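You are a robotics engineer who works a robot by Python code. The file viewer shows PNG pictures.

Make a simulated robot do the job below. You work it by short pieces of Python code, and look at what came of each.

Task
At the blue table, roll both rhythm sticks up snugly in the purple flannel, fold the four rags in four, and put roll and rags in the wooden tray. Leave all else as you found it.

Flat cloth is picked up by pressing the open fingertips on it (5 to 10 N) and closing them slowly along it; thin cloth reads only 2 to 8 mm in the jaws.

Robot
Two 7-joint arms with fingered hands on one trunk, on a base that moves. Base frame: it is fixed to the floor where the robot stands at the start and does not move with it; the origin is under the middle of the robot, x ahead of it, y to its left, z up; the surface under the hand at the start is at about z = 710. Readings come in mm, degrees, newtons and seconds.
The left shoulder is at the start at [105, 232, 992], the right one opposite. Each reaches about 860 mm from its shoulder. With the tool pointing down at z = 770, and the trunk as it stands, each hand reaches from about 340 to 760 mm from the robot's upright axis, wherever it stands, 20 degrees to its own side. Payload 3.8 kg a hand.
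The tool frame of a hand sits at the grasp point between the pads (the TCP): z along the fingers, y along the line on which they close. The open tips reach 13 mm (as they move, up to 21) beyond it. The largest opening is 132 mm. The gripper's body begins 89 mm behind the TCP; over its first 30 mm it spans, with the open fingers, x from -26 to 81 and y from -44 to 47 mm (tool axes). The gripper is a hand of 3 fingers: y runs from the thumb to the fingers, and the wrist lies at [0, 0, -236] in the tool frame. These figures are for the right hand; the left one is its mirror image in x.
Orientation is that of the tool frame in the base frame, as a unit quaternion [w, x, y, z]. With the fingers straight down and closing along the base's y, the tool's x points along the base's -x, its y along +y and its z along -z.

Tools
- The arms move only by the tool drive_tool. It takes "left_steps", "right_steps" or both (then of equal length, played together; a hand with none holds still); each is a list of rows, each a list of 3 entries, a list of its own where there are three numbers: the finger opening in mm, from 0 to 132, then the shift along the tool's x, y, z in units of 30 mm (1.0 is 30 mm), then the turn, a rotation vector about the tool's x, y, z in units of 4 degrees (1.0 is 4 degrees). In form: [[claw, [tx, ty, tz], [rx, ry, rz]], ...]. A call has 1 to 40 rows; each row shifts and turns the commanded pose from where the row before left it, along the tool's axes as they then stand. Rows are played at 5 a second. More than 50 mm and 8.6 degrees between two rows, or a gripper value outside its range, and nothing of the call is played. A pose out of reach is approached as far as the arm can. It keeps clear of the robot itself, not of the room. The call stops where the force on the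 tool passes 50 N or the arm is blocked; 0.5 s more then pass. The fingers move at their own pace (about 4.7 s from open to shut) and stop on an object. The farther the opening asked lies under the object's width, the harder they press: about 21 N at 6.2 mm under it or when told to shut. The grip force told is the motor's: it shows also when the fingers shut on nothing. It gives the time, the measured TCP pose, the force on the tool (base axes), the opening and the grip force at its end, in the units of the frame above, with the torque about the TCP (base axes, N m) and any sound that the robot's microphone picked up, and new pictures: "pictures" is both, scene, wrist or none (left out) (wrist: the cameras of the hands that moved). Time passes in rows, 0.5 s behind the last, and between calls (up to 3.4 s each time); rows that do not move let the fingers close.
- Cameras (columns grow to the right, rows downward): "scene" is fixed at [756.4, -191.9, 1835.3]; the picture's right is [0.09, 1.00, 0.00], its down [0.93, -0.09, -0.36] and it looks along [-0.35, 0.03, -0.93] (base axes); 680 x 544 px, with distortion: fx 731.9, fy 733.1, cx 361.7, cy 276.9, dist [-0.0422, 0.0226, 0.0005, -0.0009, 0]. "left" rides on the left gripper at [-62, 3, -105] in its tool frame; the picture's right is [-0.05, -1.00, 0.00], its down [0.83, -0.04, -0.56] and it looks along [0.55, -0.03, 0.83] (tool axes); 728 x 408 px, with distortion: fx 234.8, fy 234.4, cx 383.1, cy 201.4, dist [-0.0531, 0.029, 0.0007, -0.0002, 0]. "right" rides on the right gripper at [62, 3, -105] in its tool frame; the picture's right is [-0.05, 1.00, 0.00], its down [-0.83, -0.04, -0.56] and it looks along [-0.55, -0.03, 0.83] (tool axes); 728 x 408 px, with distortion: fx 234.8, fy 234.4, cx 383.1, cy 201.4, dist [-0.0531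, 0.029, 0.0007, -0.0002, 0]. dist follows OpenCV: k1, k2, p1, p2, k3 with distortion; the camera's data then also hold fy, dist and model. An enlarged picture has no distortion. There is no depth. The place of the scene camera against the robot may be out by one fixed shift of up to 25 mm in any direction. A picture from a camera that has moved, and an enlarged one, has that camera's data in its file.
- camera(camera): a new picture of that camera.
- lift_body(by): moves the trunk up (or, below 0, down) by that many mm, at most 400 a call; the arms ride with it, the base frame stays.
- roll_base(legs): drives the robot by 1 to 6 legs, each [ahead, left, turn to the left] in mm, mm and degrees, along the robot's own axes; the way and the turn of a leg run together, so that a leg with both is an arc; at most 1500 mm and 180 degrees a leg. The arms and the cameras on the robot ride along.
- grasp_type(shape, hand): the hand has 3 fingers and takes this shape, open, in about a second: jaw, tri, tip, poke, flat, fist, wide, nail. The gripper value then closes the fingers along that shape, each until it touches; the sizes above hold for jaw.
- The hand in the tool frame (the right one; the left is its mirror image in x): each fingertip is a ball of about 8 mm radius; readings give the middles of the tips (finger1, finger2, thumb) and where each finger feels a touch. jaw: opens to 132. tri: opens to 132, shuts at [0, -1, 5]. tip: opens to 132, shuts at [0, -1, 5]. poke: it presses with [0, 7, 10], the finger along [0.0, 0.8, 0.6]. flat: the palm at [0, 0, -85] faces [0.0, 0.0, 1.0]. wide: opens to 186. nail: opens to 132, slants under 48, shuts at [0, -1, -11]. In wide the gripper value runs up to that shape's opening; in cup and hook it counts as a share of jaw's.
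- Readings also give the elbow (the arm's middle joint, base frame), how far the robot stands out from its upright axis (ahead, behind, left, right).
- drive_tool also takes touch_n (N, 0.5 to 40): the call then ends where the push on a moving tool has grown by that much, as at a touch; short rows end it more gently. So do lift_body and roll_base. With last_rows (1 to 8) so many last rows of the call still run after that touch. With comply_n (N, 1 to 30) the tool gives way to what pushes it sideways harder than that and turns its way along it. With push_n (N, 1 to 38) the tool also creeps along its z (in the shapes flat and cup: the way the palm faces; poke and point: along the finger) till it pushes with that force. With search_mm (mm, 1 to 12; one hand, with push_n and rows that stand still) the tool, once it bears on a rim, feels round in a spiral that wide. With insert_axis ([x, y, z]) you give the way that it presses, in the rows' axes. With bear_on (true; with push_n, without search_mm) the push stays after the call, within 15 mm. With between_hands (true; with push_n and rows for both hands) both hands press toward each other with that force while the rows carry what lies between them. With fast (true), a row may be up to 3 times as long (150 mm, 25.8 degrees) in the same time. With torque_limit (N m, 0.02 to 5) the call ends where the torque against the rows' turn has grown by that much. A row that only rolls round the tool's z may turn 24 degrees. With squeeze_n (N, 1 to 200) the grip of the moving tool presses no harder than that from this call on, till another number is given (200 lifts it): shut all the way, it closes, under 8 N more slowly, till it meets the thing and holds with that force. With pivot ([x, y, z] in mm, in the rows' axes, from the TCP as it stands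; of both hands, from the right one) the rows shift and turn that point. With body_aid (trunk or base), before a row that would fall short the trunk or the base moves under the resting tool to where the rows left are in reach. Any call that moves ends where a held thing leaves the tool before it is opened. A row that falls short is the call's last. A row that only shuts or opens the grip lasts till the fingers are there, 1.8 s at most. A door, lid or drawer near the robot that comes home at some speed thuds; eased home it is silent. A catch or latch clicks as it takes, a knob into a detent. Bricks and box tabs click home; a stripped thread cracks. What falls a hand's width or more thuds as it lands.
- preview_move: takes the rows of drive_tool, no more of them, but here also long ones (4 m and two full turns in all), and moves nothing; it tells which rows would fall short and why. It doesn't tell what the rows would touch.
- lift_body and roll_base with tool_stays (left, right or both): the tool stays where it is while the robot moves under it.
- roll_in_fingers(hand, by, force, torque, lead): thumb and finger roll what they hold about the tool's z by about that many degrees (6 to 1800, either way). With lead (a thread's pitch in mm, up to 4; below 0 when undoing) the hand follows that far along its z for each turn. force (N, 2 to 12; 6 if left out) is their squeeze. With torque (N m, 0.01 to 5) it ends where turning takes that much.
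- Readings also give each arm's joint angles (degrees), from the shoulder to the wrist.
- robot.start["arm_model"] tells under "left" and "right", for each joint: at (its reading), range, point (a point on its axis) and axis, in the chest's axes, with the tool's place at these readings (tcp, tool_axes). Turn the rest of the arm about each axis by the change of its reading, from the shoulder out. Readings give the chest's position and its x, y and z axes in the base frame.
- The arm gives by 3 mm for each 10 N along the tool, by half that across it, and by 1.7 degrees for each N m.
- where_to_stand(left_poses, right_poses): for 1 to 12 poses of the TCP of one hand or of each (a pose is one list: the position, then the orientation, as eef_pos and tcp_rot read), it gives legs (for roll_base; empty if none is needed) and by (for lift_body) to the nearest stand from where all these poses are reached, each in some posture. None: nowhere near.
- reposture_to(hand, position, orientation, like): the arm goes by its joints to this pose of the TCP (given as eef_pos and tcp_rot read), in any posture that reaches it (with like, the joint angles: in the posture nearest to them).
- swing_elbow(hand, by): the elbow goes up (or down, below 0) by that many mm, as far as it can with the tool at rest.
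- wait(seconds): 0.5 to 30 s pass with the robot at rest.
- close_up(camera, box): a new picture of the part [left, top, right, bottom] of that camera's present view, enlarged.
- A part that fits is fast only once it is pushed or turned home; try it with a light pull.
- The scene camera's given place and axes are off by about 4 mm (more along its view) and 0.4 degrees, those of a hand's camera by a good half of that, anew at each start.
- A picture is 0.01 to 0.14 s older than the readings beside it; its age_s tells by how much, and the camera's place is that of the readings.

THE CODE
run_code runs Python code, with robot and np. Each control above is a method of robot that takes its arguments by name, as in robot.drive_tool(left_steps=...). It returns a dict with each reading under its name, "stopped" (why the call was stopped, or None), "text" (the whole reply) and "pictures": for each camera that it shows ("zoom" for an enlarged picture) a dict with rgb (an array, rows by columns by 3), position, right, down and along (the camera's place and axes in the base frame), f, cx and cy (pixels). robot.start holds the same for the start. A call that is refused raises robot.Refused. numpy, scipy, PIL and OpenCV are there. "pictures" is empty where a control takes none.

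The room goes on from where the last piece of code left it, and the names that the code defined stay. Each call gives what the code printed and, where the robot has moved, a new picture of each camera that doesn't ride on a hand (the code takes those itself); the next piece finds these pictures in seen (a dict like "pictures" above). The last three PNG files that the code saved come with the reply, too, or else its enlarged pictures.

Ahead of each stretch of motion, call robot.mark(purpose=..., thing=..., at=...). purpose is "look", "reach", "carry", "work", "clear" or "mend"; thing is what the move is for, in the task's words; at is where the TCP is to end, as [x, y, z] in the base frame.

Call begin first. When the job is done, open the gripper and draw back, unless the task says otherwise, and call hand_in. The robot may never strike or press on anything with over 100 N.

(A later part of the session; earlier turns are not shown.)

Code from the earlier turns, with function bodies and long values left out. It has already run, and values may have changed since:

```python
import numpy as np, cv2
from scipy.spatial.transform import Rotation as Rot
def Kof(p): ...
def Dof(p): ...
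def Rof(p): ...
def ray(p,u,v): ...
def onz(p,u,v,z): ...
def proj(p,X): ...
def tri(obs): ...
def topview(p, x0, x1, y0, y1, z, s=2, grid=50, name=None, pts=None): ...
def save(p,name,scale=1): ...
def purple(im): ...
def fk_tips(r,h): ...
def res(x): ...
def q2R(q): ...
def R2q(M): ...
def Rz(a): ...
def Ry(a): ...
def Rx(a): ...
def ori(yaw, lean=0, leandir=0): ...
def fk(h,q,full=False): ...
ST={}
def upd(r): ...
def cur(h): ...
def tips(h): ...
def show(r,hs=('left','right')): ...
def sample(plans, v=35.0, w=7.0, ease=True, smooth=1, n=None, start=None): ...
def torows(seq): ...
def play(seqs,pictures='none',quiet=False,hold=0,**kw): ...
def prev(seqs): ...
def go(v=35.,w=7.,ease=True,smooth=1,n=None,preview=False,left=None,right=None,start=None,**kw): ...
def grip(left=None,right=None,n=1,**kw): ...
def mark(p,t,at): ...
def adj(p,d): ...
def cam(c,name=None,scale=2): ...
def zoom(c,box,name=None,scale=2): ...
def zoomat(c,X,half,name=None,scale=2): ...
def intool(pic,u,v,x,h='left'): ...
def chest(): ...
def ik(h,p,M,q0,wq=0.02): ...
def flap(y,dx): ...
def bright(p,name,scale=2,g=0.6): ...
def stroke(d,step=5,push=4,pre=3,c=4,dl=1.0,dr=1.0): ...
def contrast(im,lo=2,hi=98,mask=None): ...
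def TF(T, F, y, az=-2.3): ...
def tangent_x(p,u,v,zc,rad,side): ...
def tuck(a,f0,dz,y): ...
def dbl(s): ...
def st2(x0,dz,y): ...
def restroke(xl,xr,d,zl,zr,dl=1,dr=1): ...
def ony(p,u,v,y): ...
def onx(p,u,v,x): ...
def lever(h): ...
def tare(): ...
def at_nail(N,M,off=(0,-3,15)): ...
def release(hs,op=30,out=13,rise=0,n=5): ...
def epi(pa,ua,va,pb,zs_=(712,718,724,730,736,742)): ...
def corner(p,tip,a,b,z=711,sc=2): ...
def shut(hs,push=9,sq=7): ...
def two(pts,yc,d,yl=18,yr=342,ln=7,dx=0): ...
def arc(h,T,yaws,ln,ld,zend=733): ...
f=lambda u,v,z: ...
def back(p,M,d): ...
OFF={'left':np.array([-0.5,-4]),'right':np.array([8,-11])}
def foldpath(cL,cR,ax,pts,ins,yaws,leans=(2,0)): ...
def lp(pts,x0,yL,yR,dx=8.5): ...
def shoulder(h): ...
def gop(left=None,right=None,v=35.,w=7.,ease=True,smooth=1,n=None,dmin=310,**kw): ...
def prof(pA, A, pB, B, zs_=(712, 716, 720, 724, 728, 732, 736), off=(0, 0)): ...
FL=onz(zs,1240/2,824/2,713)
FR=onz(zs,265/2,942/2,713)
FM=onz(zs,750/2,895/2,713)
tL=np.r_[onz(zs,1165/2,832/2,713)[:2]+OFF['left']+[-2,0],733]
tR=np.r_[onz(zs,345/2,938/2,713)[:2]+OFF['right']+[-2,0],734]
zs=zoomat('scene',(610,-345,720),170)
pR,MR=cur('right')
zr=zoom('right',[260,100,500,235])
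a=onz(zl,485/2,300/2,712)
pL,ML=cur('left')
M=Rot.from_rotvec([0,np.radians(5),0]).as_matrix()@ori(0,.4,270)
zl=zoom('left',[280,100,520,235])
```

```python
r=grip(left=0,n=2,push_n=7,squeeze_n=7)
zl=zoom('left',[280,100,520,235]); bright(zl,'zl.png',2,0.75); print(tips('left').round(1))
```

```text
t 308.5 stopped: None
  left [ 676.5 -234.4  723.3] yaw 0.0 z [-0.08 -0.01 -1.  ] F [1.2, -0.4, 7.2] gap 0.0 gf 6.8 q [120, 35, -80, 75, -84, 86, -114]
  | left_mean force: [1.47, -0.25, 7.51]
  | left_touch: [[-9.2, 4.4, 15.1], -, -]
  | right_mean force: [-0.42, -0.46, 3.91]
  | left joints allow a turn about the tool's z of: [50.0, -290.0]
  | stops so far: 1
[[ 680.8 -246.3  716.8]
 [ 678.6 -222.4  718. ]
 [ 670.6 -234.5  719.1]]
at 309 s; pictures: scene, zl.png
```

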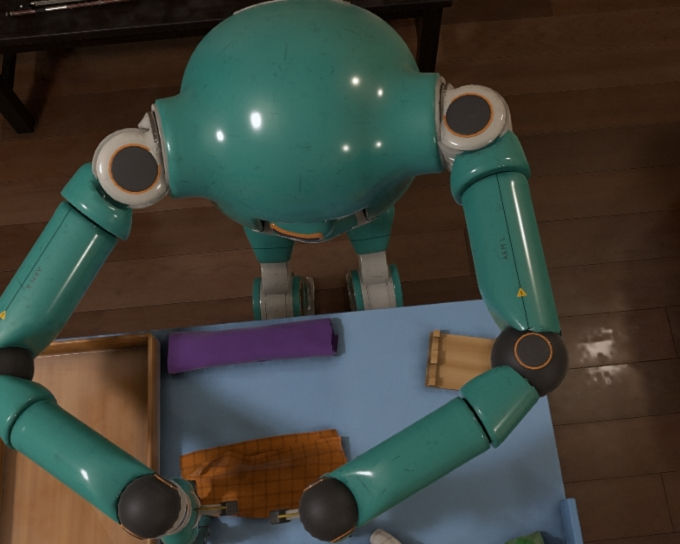

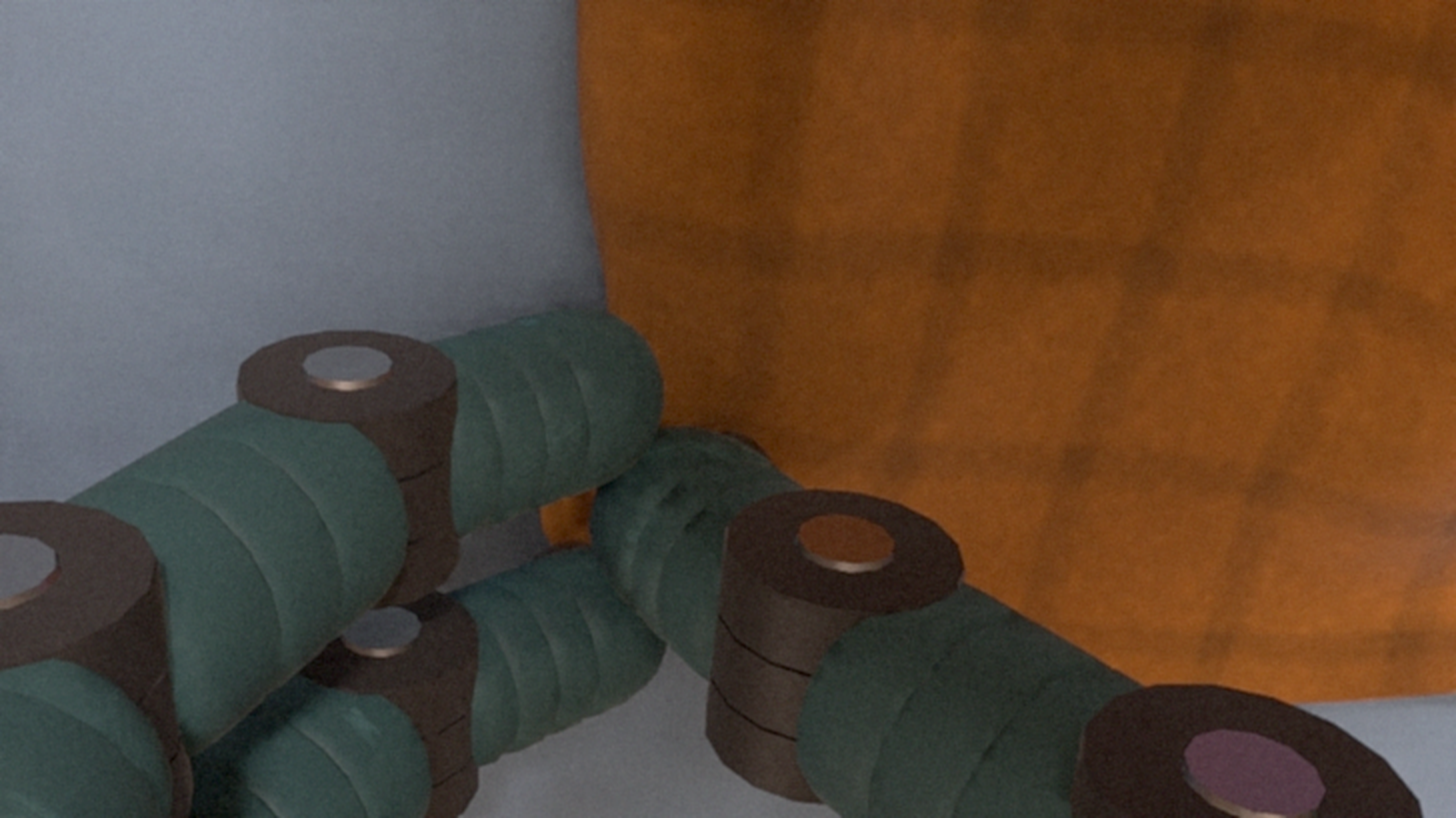

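```python
a=onz(zl,600/2,250/2,712); print(a)
pL,ML=cur('left')
M=Rot.from_rotvec([0,np.radians(2.6),0]).as_matrix()@ori(0,.4,270)
T=(a[0]-16,-235,727)
mark('mend','orange rag',T)
r=gop(left=[((pL[0],pL[1],732),ML,40,5),((T[0],T[1],733),M,40,4),(T,M,40,5)],smooth=0)
tare(); r=grip(left=40,n=4,push_n=8); print(lever('left')); print(tips('left').round(1))
zl=zoom('left',[260,90,540,247]); bright(zl,'zl0.png',2,0.75)
print(shut(['left'],push=8))
zl=zoom('left',[280,100,520,235]); bright(zl,'zl.png',2,0.75); print(tips('left').round(1))
```

```text
[ 679.66737634 -257.20955808  712.        ]
t 310.4 stopped: None
  left [ 662.9 -234.9  724.4] yaw 0.2 z [-0.05 -0.   -1.  ] F [0.1, -0.4, 2.2] gap 39.5 gf 0.1 q [121, 36, -81, 81, -86, 85, -109]
  | left_touch: [-, [12.6, 27.6, 15.3], -]
  | left joints allow a turn about the tool's z of: [60.0, -280.0]
  | stops so far: 1
  err left [-0.8  0.1 -2.6] 0.5
t 311.7 stopped: None
  left [ 663.5 -234.7  723.8] yaw 0.2 z [-0.04 -0.01 -1.  ] F [0.6, 0.3, 7.7] gap 39.2 gf 0.1 q [121, 36, -81, 81, -86, 85, -109]
  | left_mean force: [0.49, 0.07, 6.32]
  | left_touch: [[-9.4, 27.5, 13.5], [12.9, 27.2, 13.9], -]
  | right_mean force: [-0.5, -0.47, 3.95]
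  | left joints allow a turn about the tool's z of: [60.0, -280.0]
  | stops so far: 1
Fz 7.7 lever y 18 x -5
[[ 690.9 -247.3  718.1]
 [ 691.5 -221.9  717.1]
 [ 633.7 -235.6  721.1]]
t 314.9 stopped: None
  left [ 663.7 -235.3  723.7] yaw 0.2 z [-0.04 -0.   -1.  ] F [1.5, -1.4, 9.1] gap 0.0 gf 7.3 q [121, 36, -81, 81, -86, 85, -109]
  | left_mean force: [1.37, -1.53, 6.31]
  | left_touch: [[-11.1, 5.7, 14.8], [11.9, 5.2, 14.9], -]
  | right_mean force: [-0.56, -0.04, 3.89]
  | left joints allow a turn about the tool's z of: [60.0, -280.0]
  | stops so far: 1
True
[[ 670.7 -247.7  717.2]
 [ 670.5 -223.2  717.4]
 [ 656.5 -235.2  719.7]]
at 315 s; pictures: scene, zl0.png, zl.png
```

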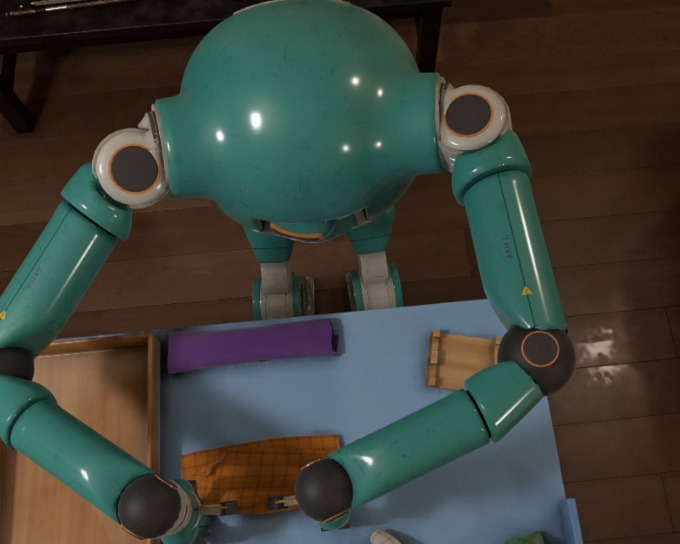

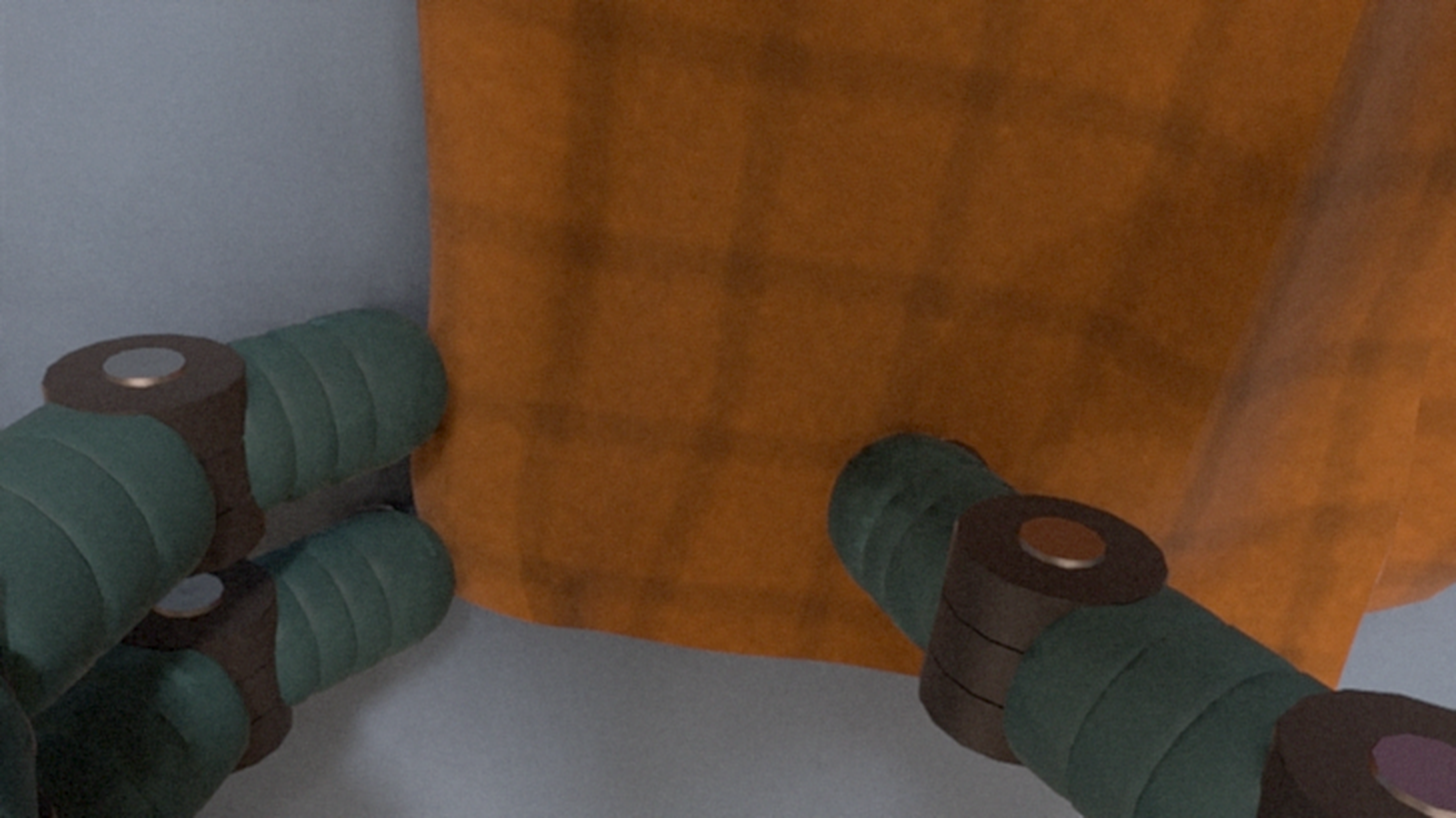

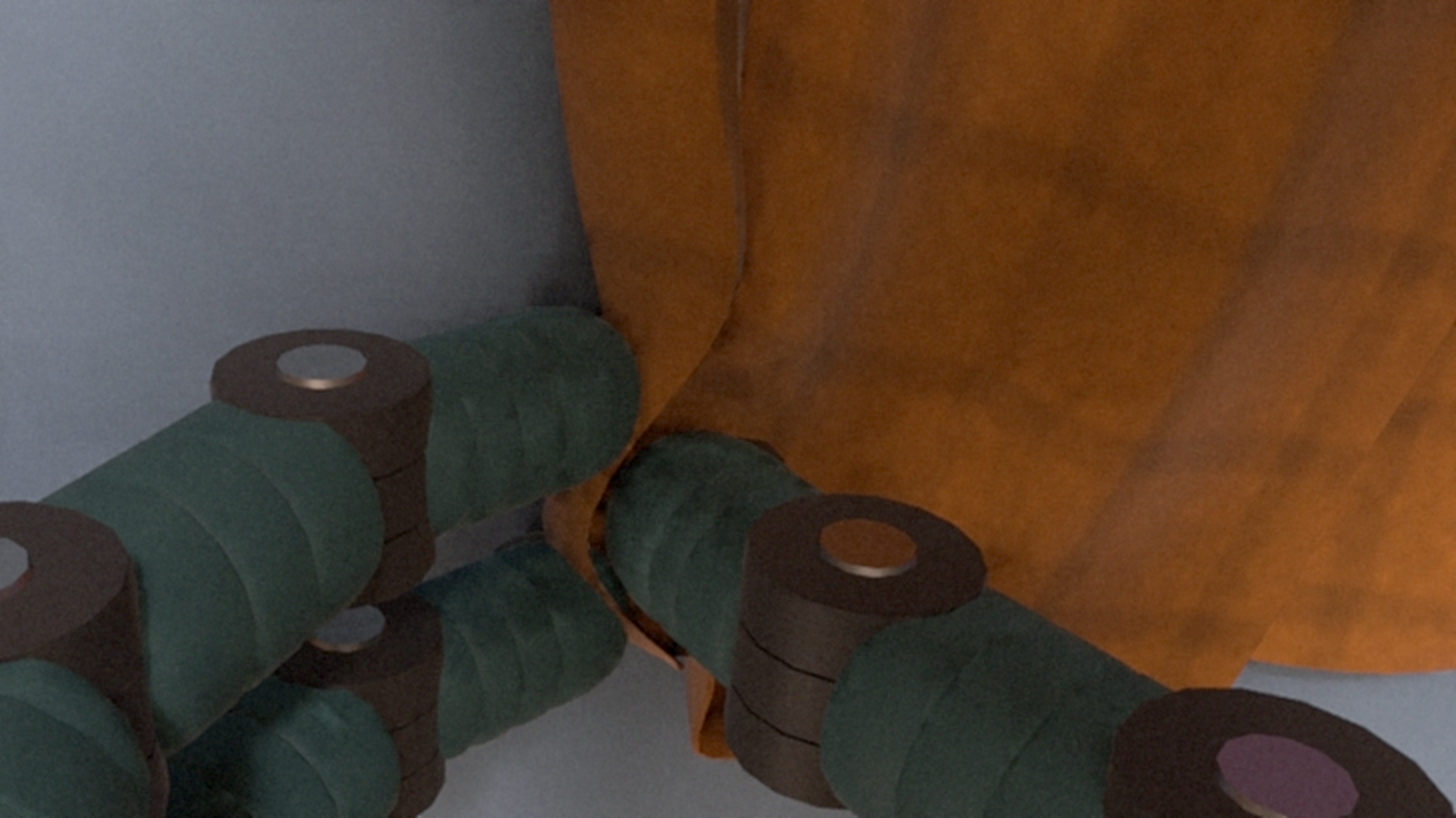

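```python
pL,ML=cur('left'); pR,MR=cur('right')
mark('work','orange rag',(520,-165,858))
r=gop(left=[(pL+[-6,-1,25],ML,0,14),((615,-222,812),ori(0,1,270),0,24),((555,-185,855),ori(0,1,270),0,26),((525,-165,858),ori(0,1,270),0,22)],
      right=[(pR+[-8,1,24],MR,0,14),((624,-431,813),ori(360,0,90),0,24),((563.5,-394,856),ori(360,0,90),0,26),((533.5,-374,859),ori(360,0,90),0,22)])
zs=zoomat('scene',(530,-265,790),170); bright(zs,'zs.png',2,0.7); pl=cam('left','l.png'); pr=cam('right','r.png'); print(ST['right_elbow'])
```

```text
t 317.6 stopped: None
  left [ 525.8 -164.1  855.1] yaw -0.3 z [-0.01 -0.01 -1.  ] F [-0.1, -0.7, -0.4] gap 0.0 gf 7.0 q [130, 57, -70, 120, -73, 93, -87]
  right [ 534.4 -373.9  857. ] yaw 0.1 z [-0.01 -0.   -1.  ] F [0.1, -0.5, 0.3] gap 0.0 gf 6.9 q [115, 70, -54, 126, -74, 102, -96]
  | left joints allow a turn about the tool's z of: [90.0, -270.0]
  | right joints allow a turn about the tool's z of: [270.0, -80.0]
  | stops so far: 1
  err left [ 0.8  0.9 -2.9] 0.8
  err right [ 0.9  0.1 -2. ] 0.4
[479.0, -659.0, 1024.1]
at 319 s; pictures: scene, zs.png, l.png, r.png
```

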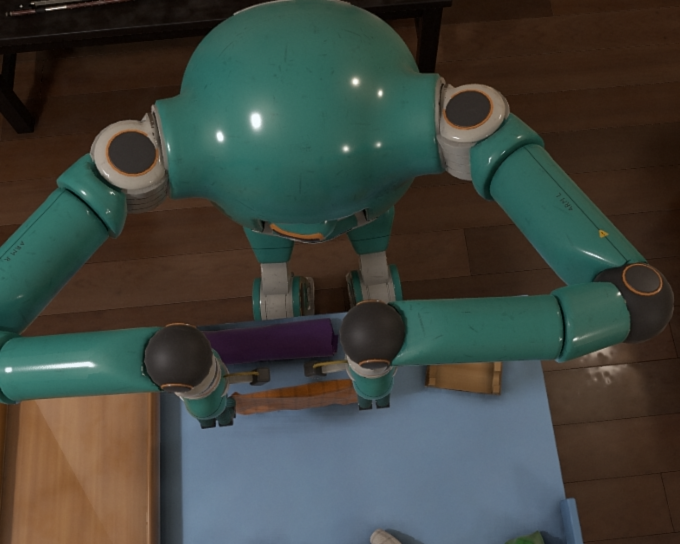

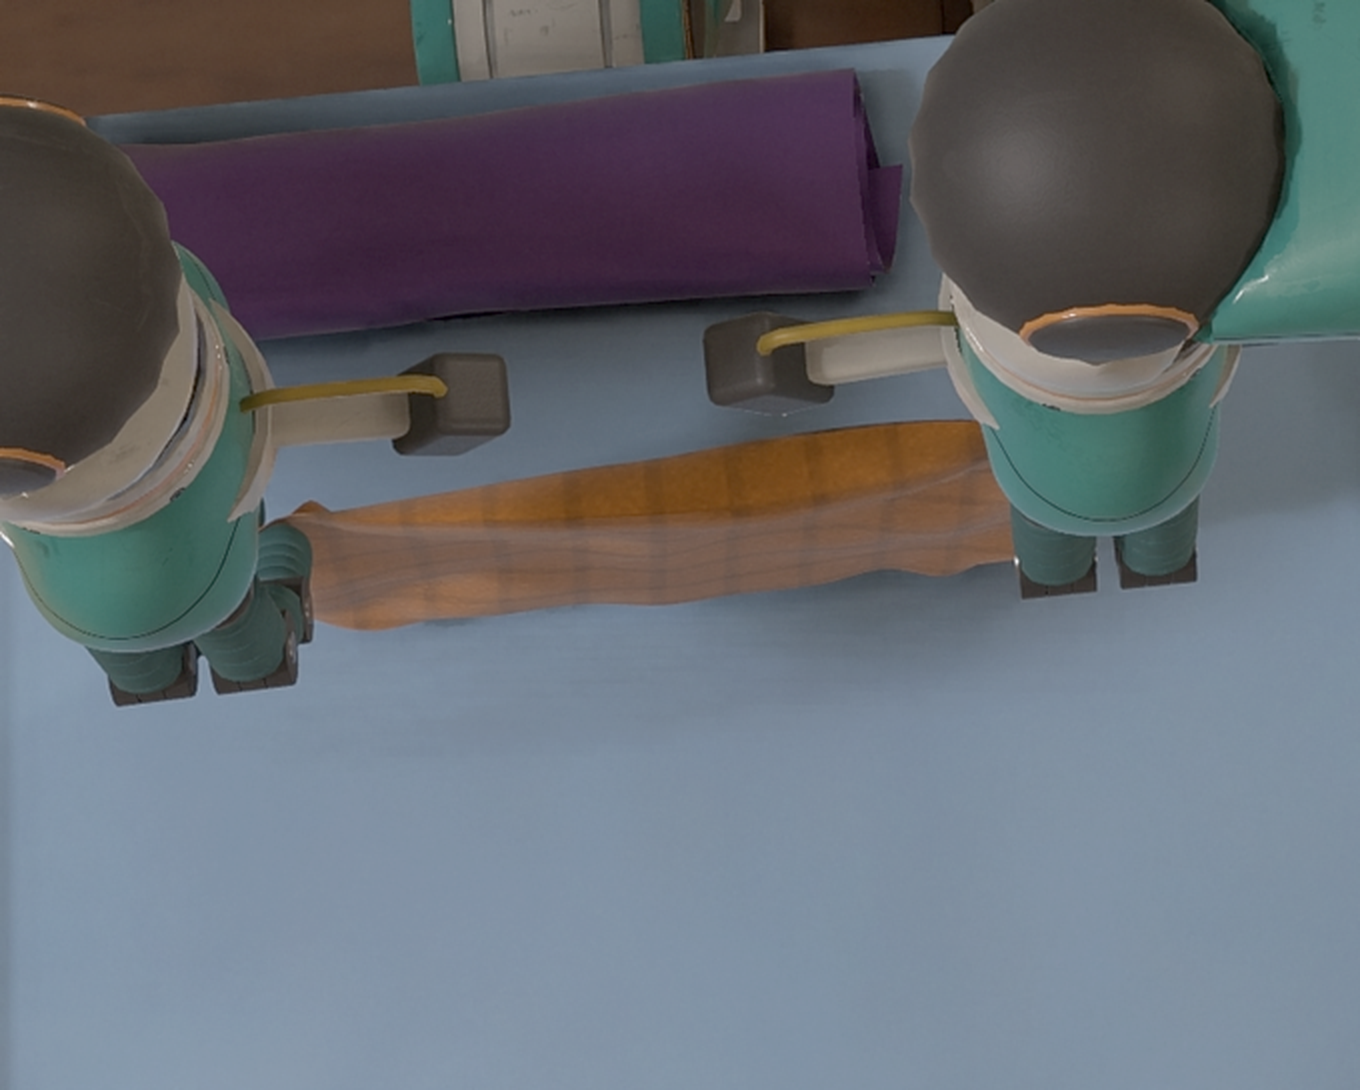

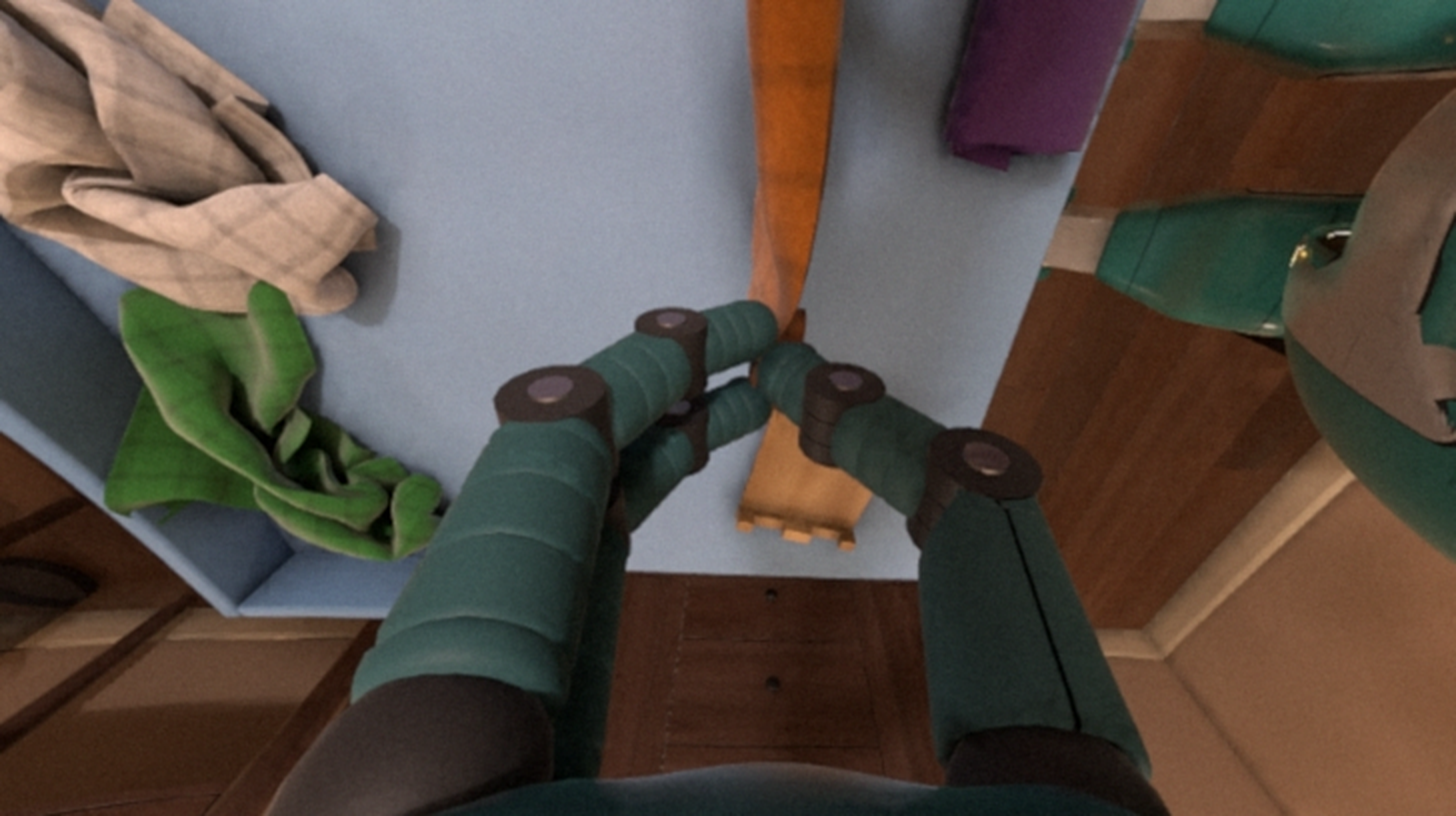

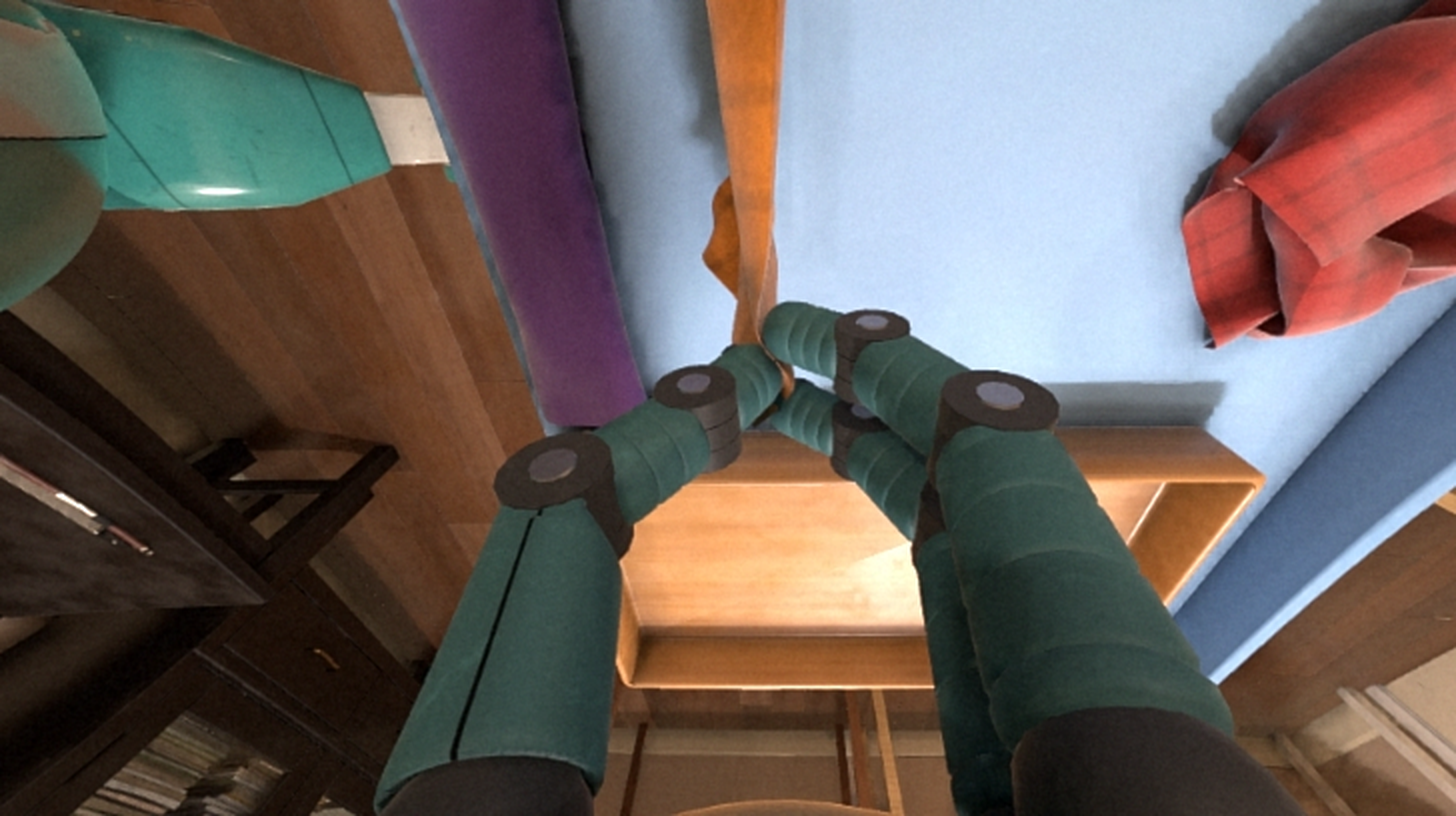

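```python
zr=zoom('right',[310,70,420,180]); bright(zr,'zr.png',2,0.85)
print(onz(pr,703/2,258/2,740), onz(pr,703/2,258/2,760),onz(pr,728/2,178/2,740),onz(pr,737/2,298/2,740))
```

```text
[ 503.55306652 -375.80917352  740.        ] [ 506.70614578 -370.03701621  760.        ] [ 518.58867043 -341.68124628  740.        ] [ 517.88358159 -396.41999548  740.        ]
at 319 s; pictures: zr.png
```

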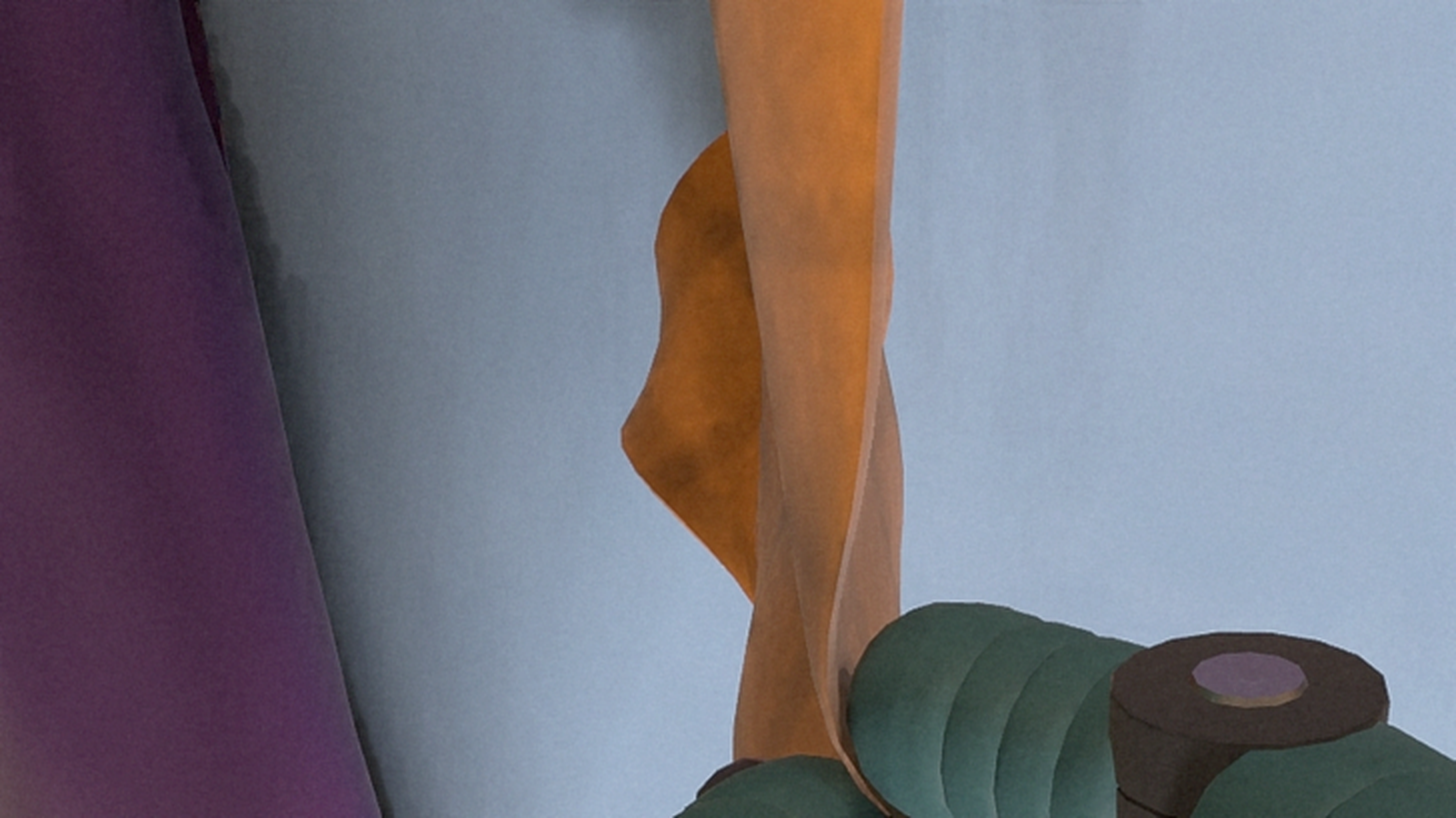

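```python
P=lp([(516,108,0,16),(560,62,-10,18),(598,30,-22,16),(616,16,-26,10)],0,-165,-375)
mark('work','orange rag',P['left'][-1][0])
r=gop(**P)
zs=zoomat('scene',(560,-265,720),170); bright(zs,'zs.png',2,0.7); pl=cam('left','l.png'); pr=cam('right','r.png'); print(ST['right_elbow'])
```

```text
t 322.3 stopped: None
  left [ 615.7 -165.3  729.7] yaw -0.0 z [-0.44 -0.   -0.9 ] F [-0.2, -0.8, -0.3] gap 0.0 gf 6.9 q [115, 42, -77, 77, -69, 98, -120]
  right [ 624.4 -375.6  731. ] yaw -0.1 z [-0.44  0.01 -0.9 ] F [0.0, -0.4, 0.2] gap 0.0 gf 7.2 q [108, 54, -69, 82, -74, 104, -126]
  | left joints allow a turn about the tool's z of: [50.0, -320.0]
  | right joints allow a turn about the tool's z of: [320.0, -40.0]
  | stops so far: 1
[520.8, -593.1, 954.2]
at 322 s; pictures: scene, zs.png, l.png, r.png
```

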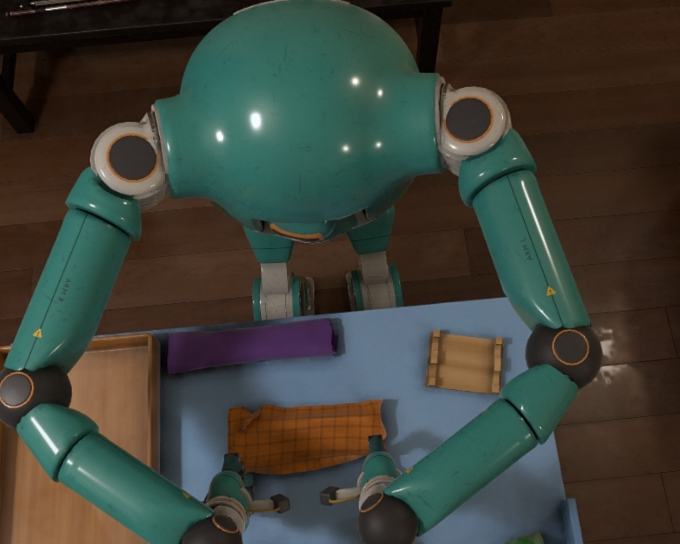

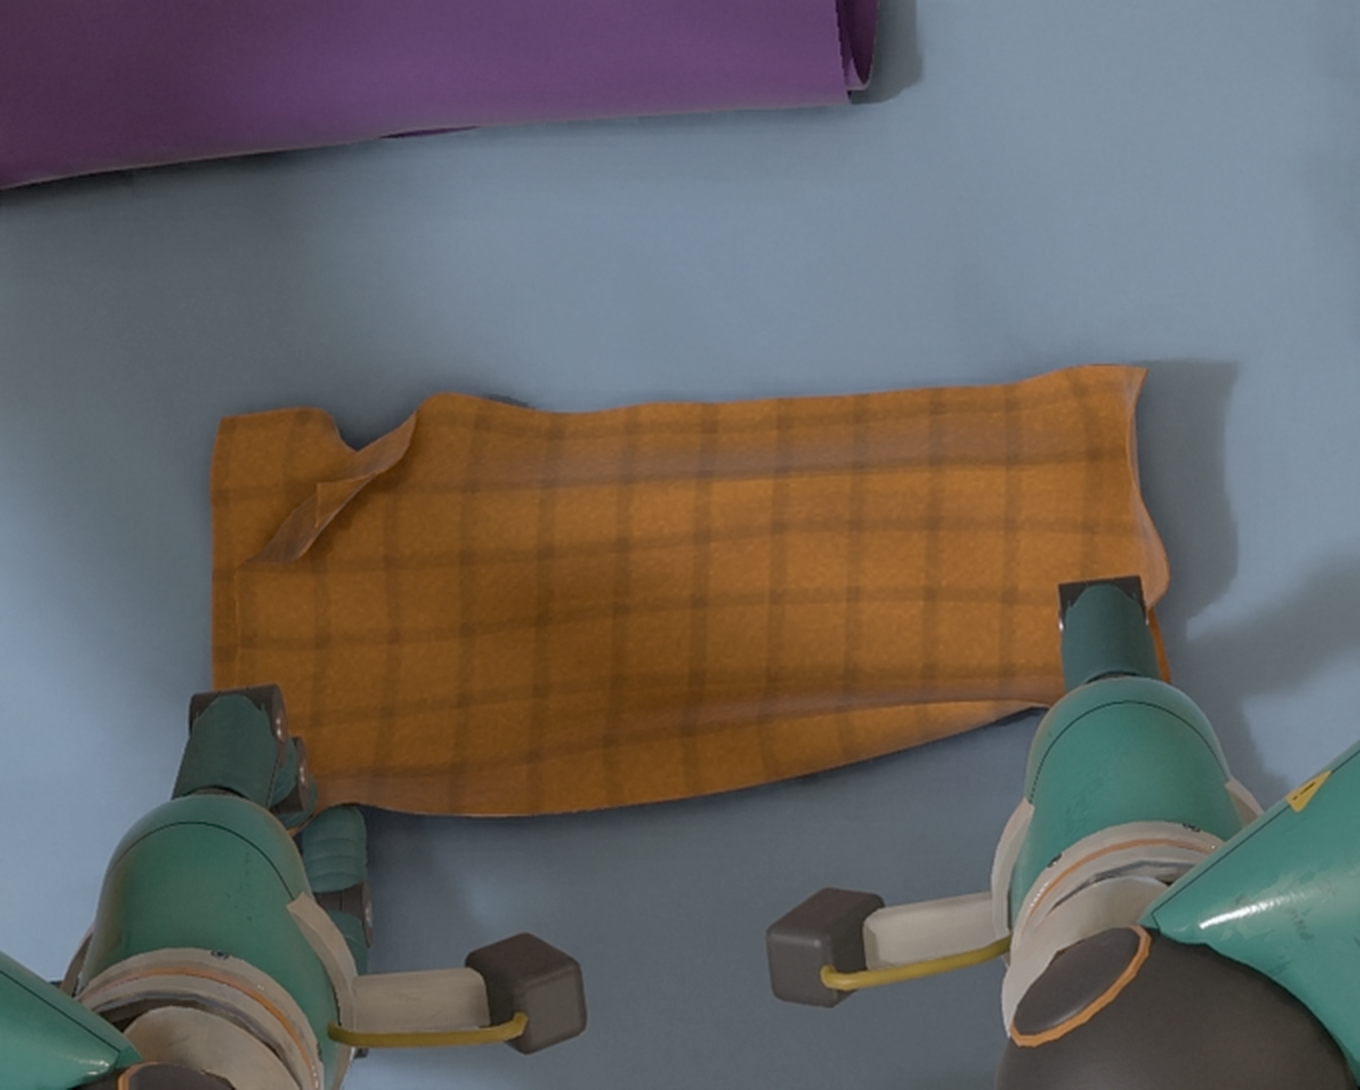

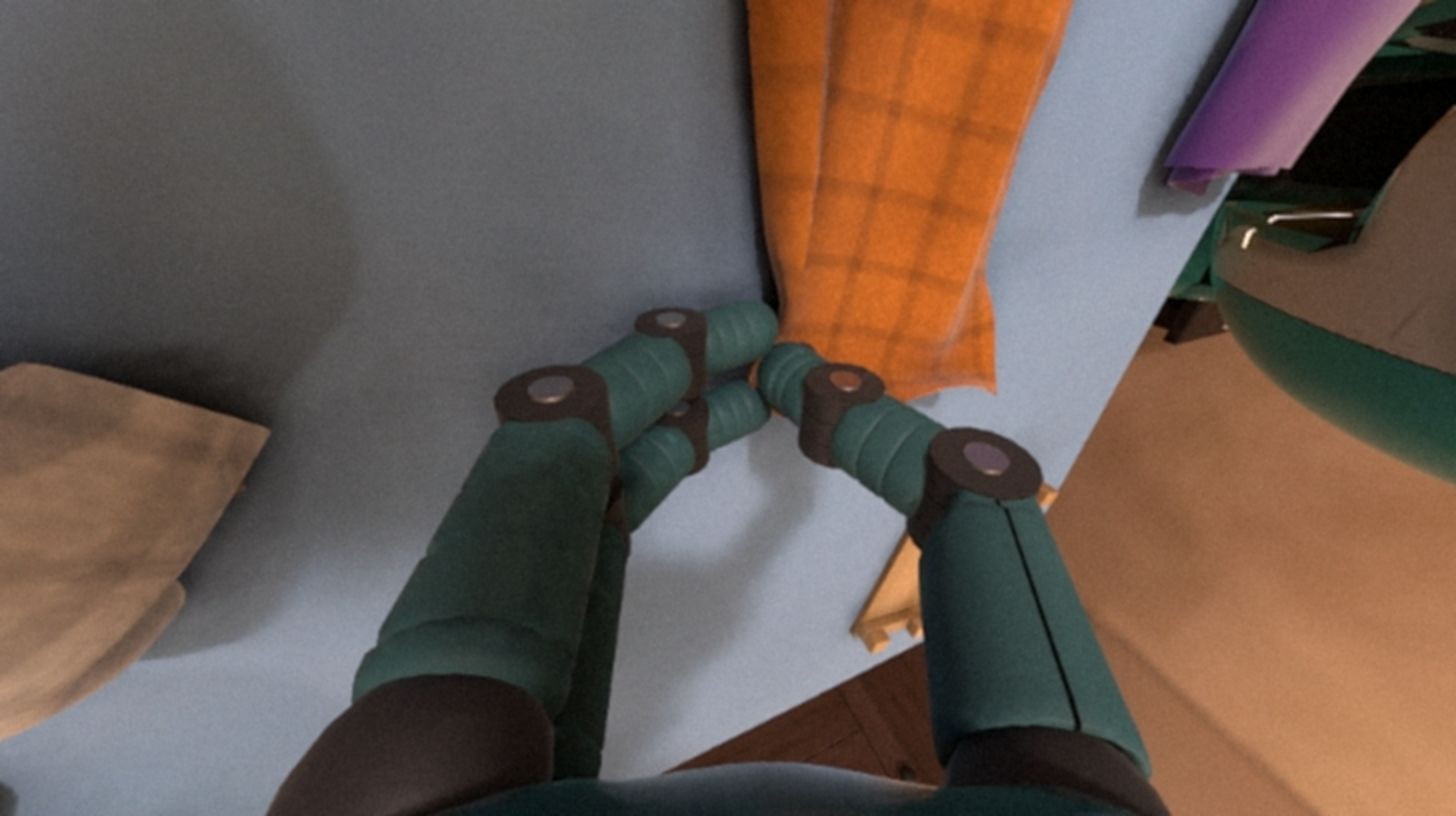

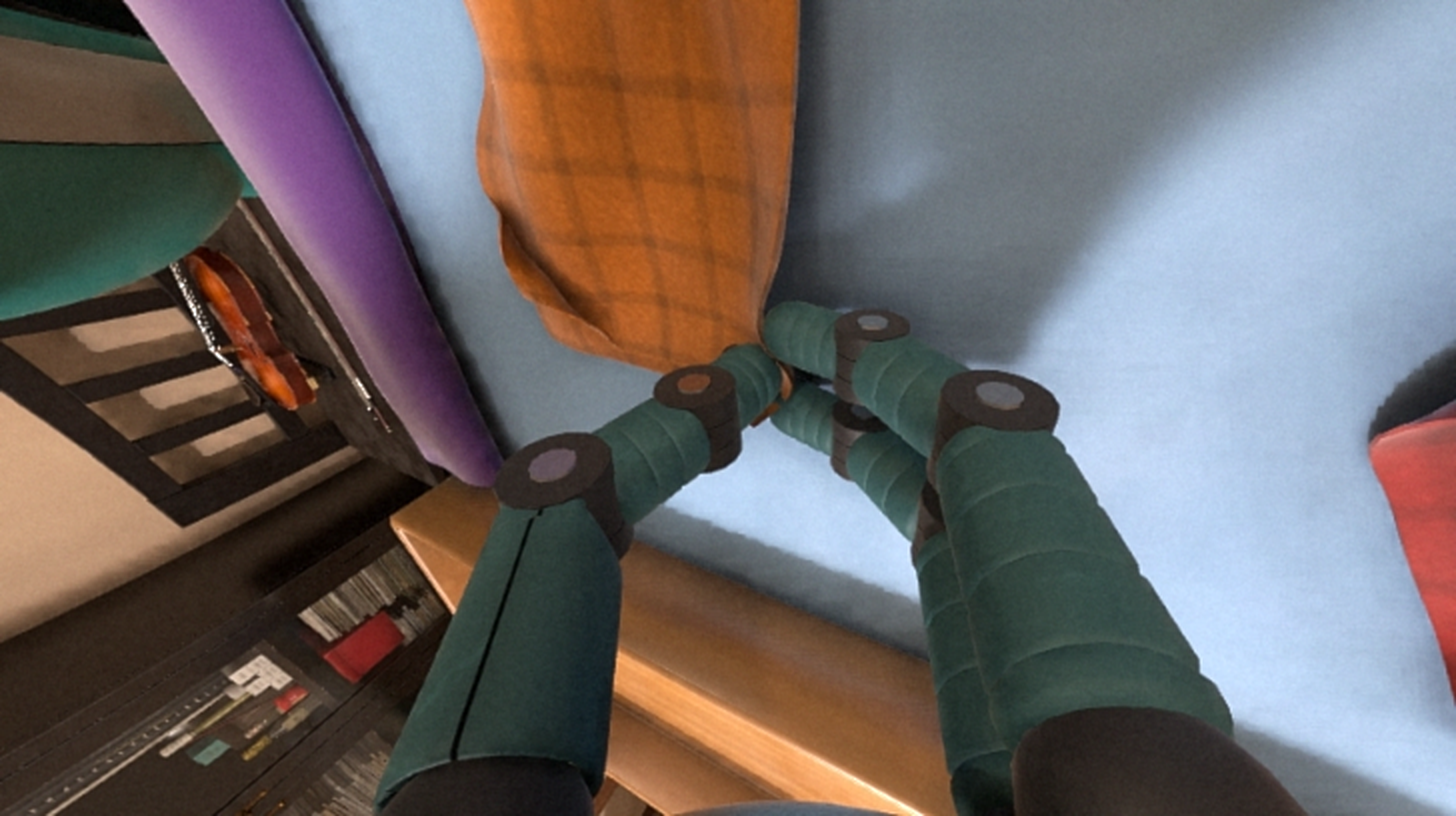

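```python
pL,ML=cur('left'); pR,MR=cur('right')
mark('clear','orange rag',(625,-150,800))
r=gop(left=[(pL+[2,0,0],ML,26,0.5),(pL+[6,6,25],ori(0,-20,0),30,14),((630,-140,800),ori(30,-5,0),44,25)],
      right=[(pR+[2,0,0],MR,26,0.5),(pR+[4,-6,25],ori(360,-20,0),30,14),((610,-410,800),ori(320,-5,0),44,25)],w=8)
zs=zoomat('scene',(570,-265,720),150); bright(zs,'zs.png',2,0.7); pl=cam('left','l.png'); pr=cam('right','r.png'); print(ST['right_elbow'])
```

```text
t 326.0 stopped: None
  left [ 630.4 -140.   800.4] yaw 30.3 z [-0.09 -0.01 -1.  ] F [0.1, -0.9, -0.3] gap 43.0 gf 0.0 q [124, 55, -78, 98, -77, 91, -79]
  right [ 610.2 -409.6  800.6] yaw -40.3 z [-0.09  0.   -1.  ] F [-0.3, -0.4, 0.4] gap 43.4 gf 0.2 q [112, 71, -65, 109, -80, 97, -75]
  | left joints allow a turn about the tool's z of: [90.0, -280.0]
  | right joints allow a turn about the tool's z of: [250.0, -90.0]
  | stops so far: 1
[476.0, -664.9, 1009.1]
at 326 s; pictures: scene, zs.png, l.png, r.png
```

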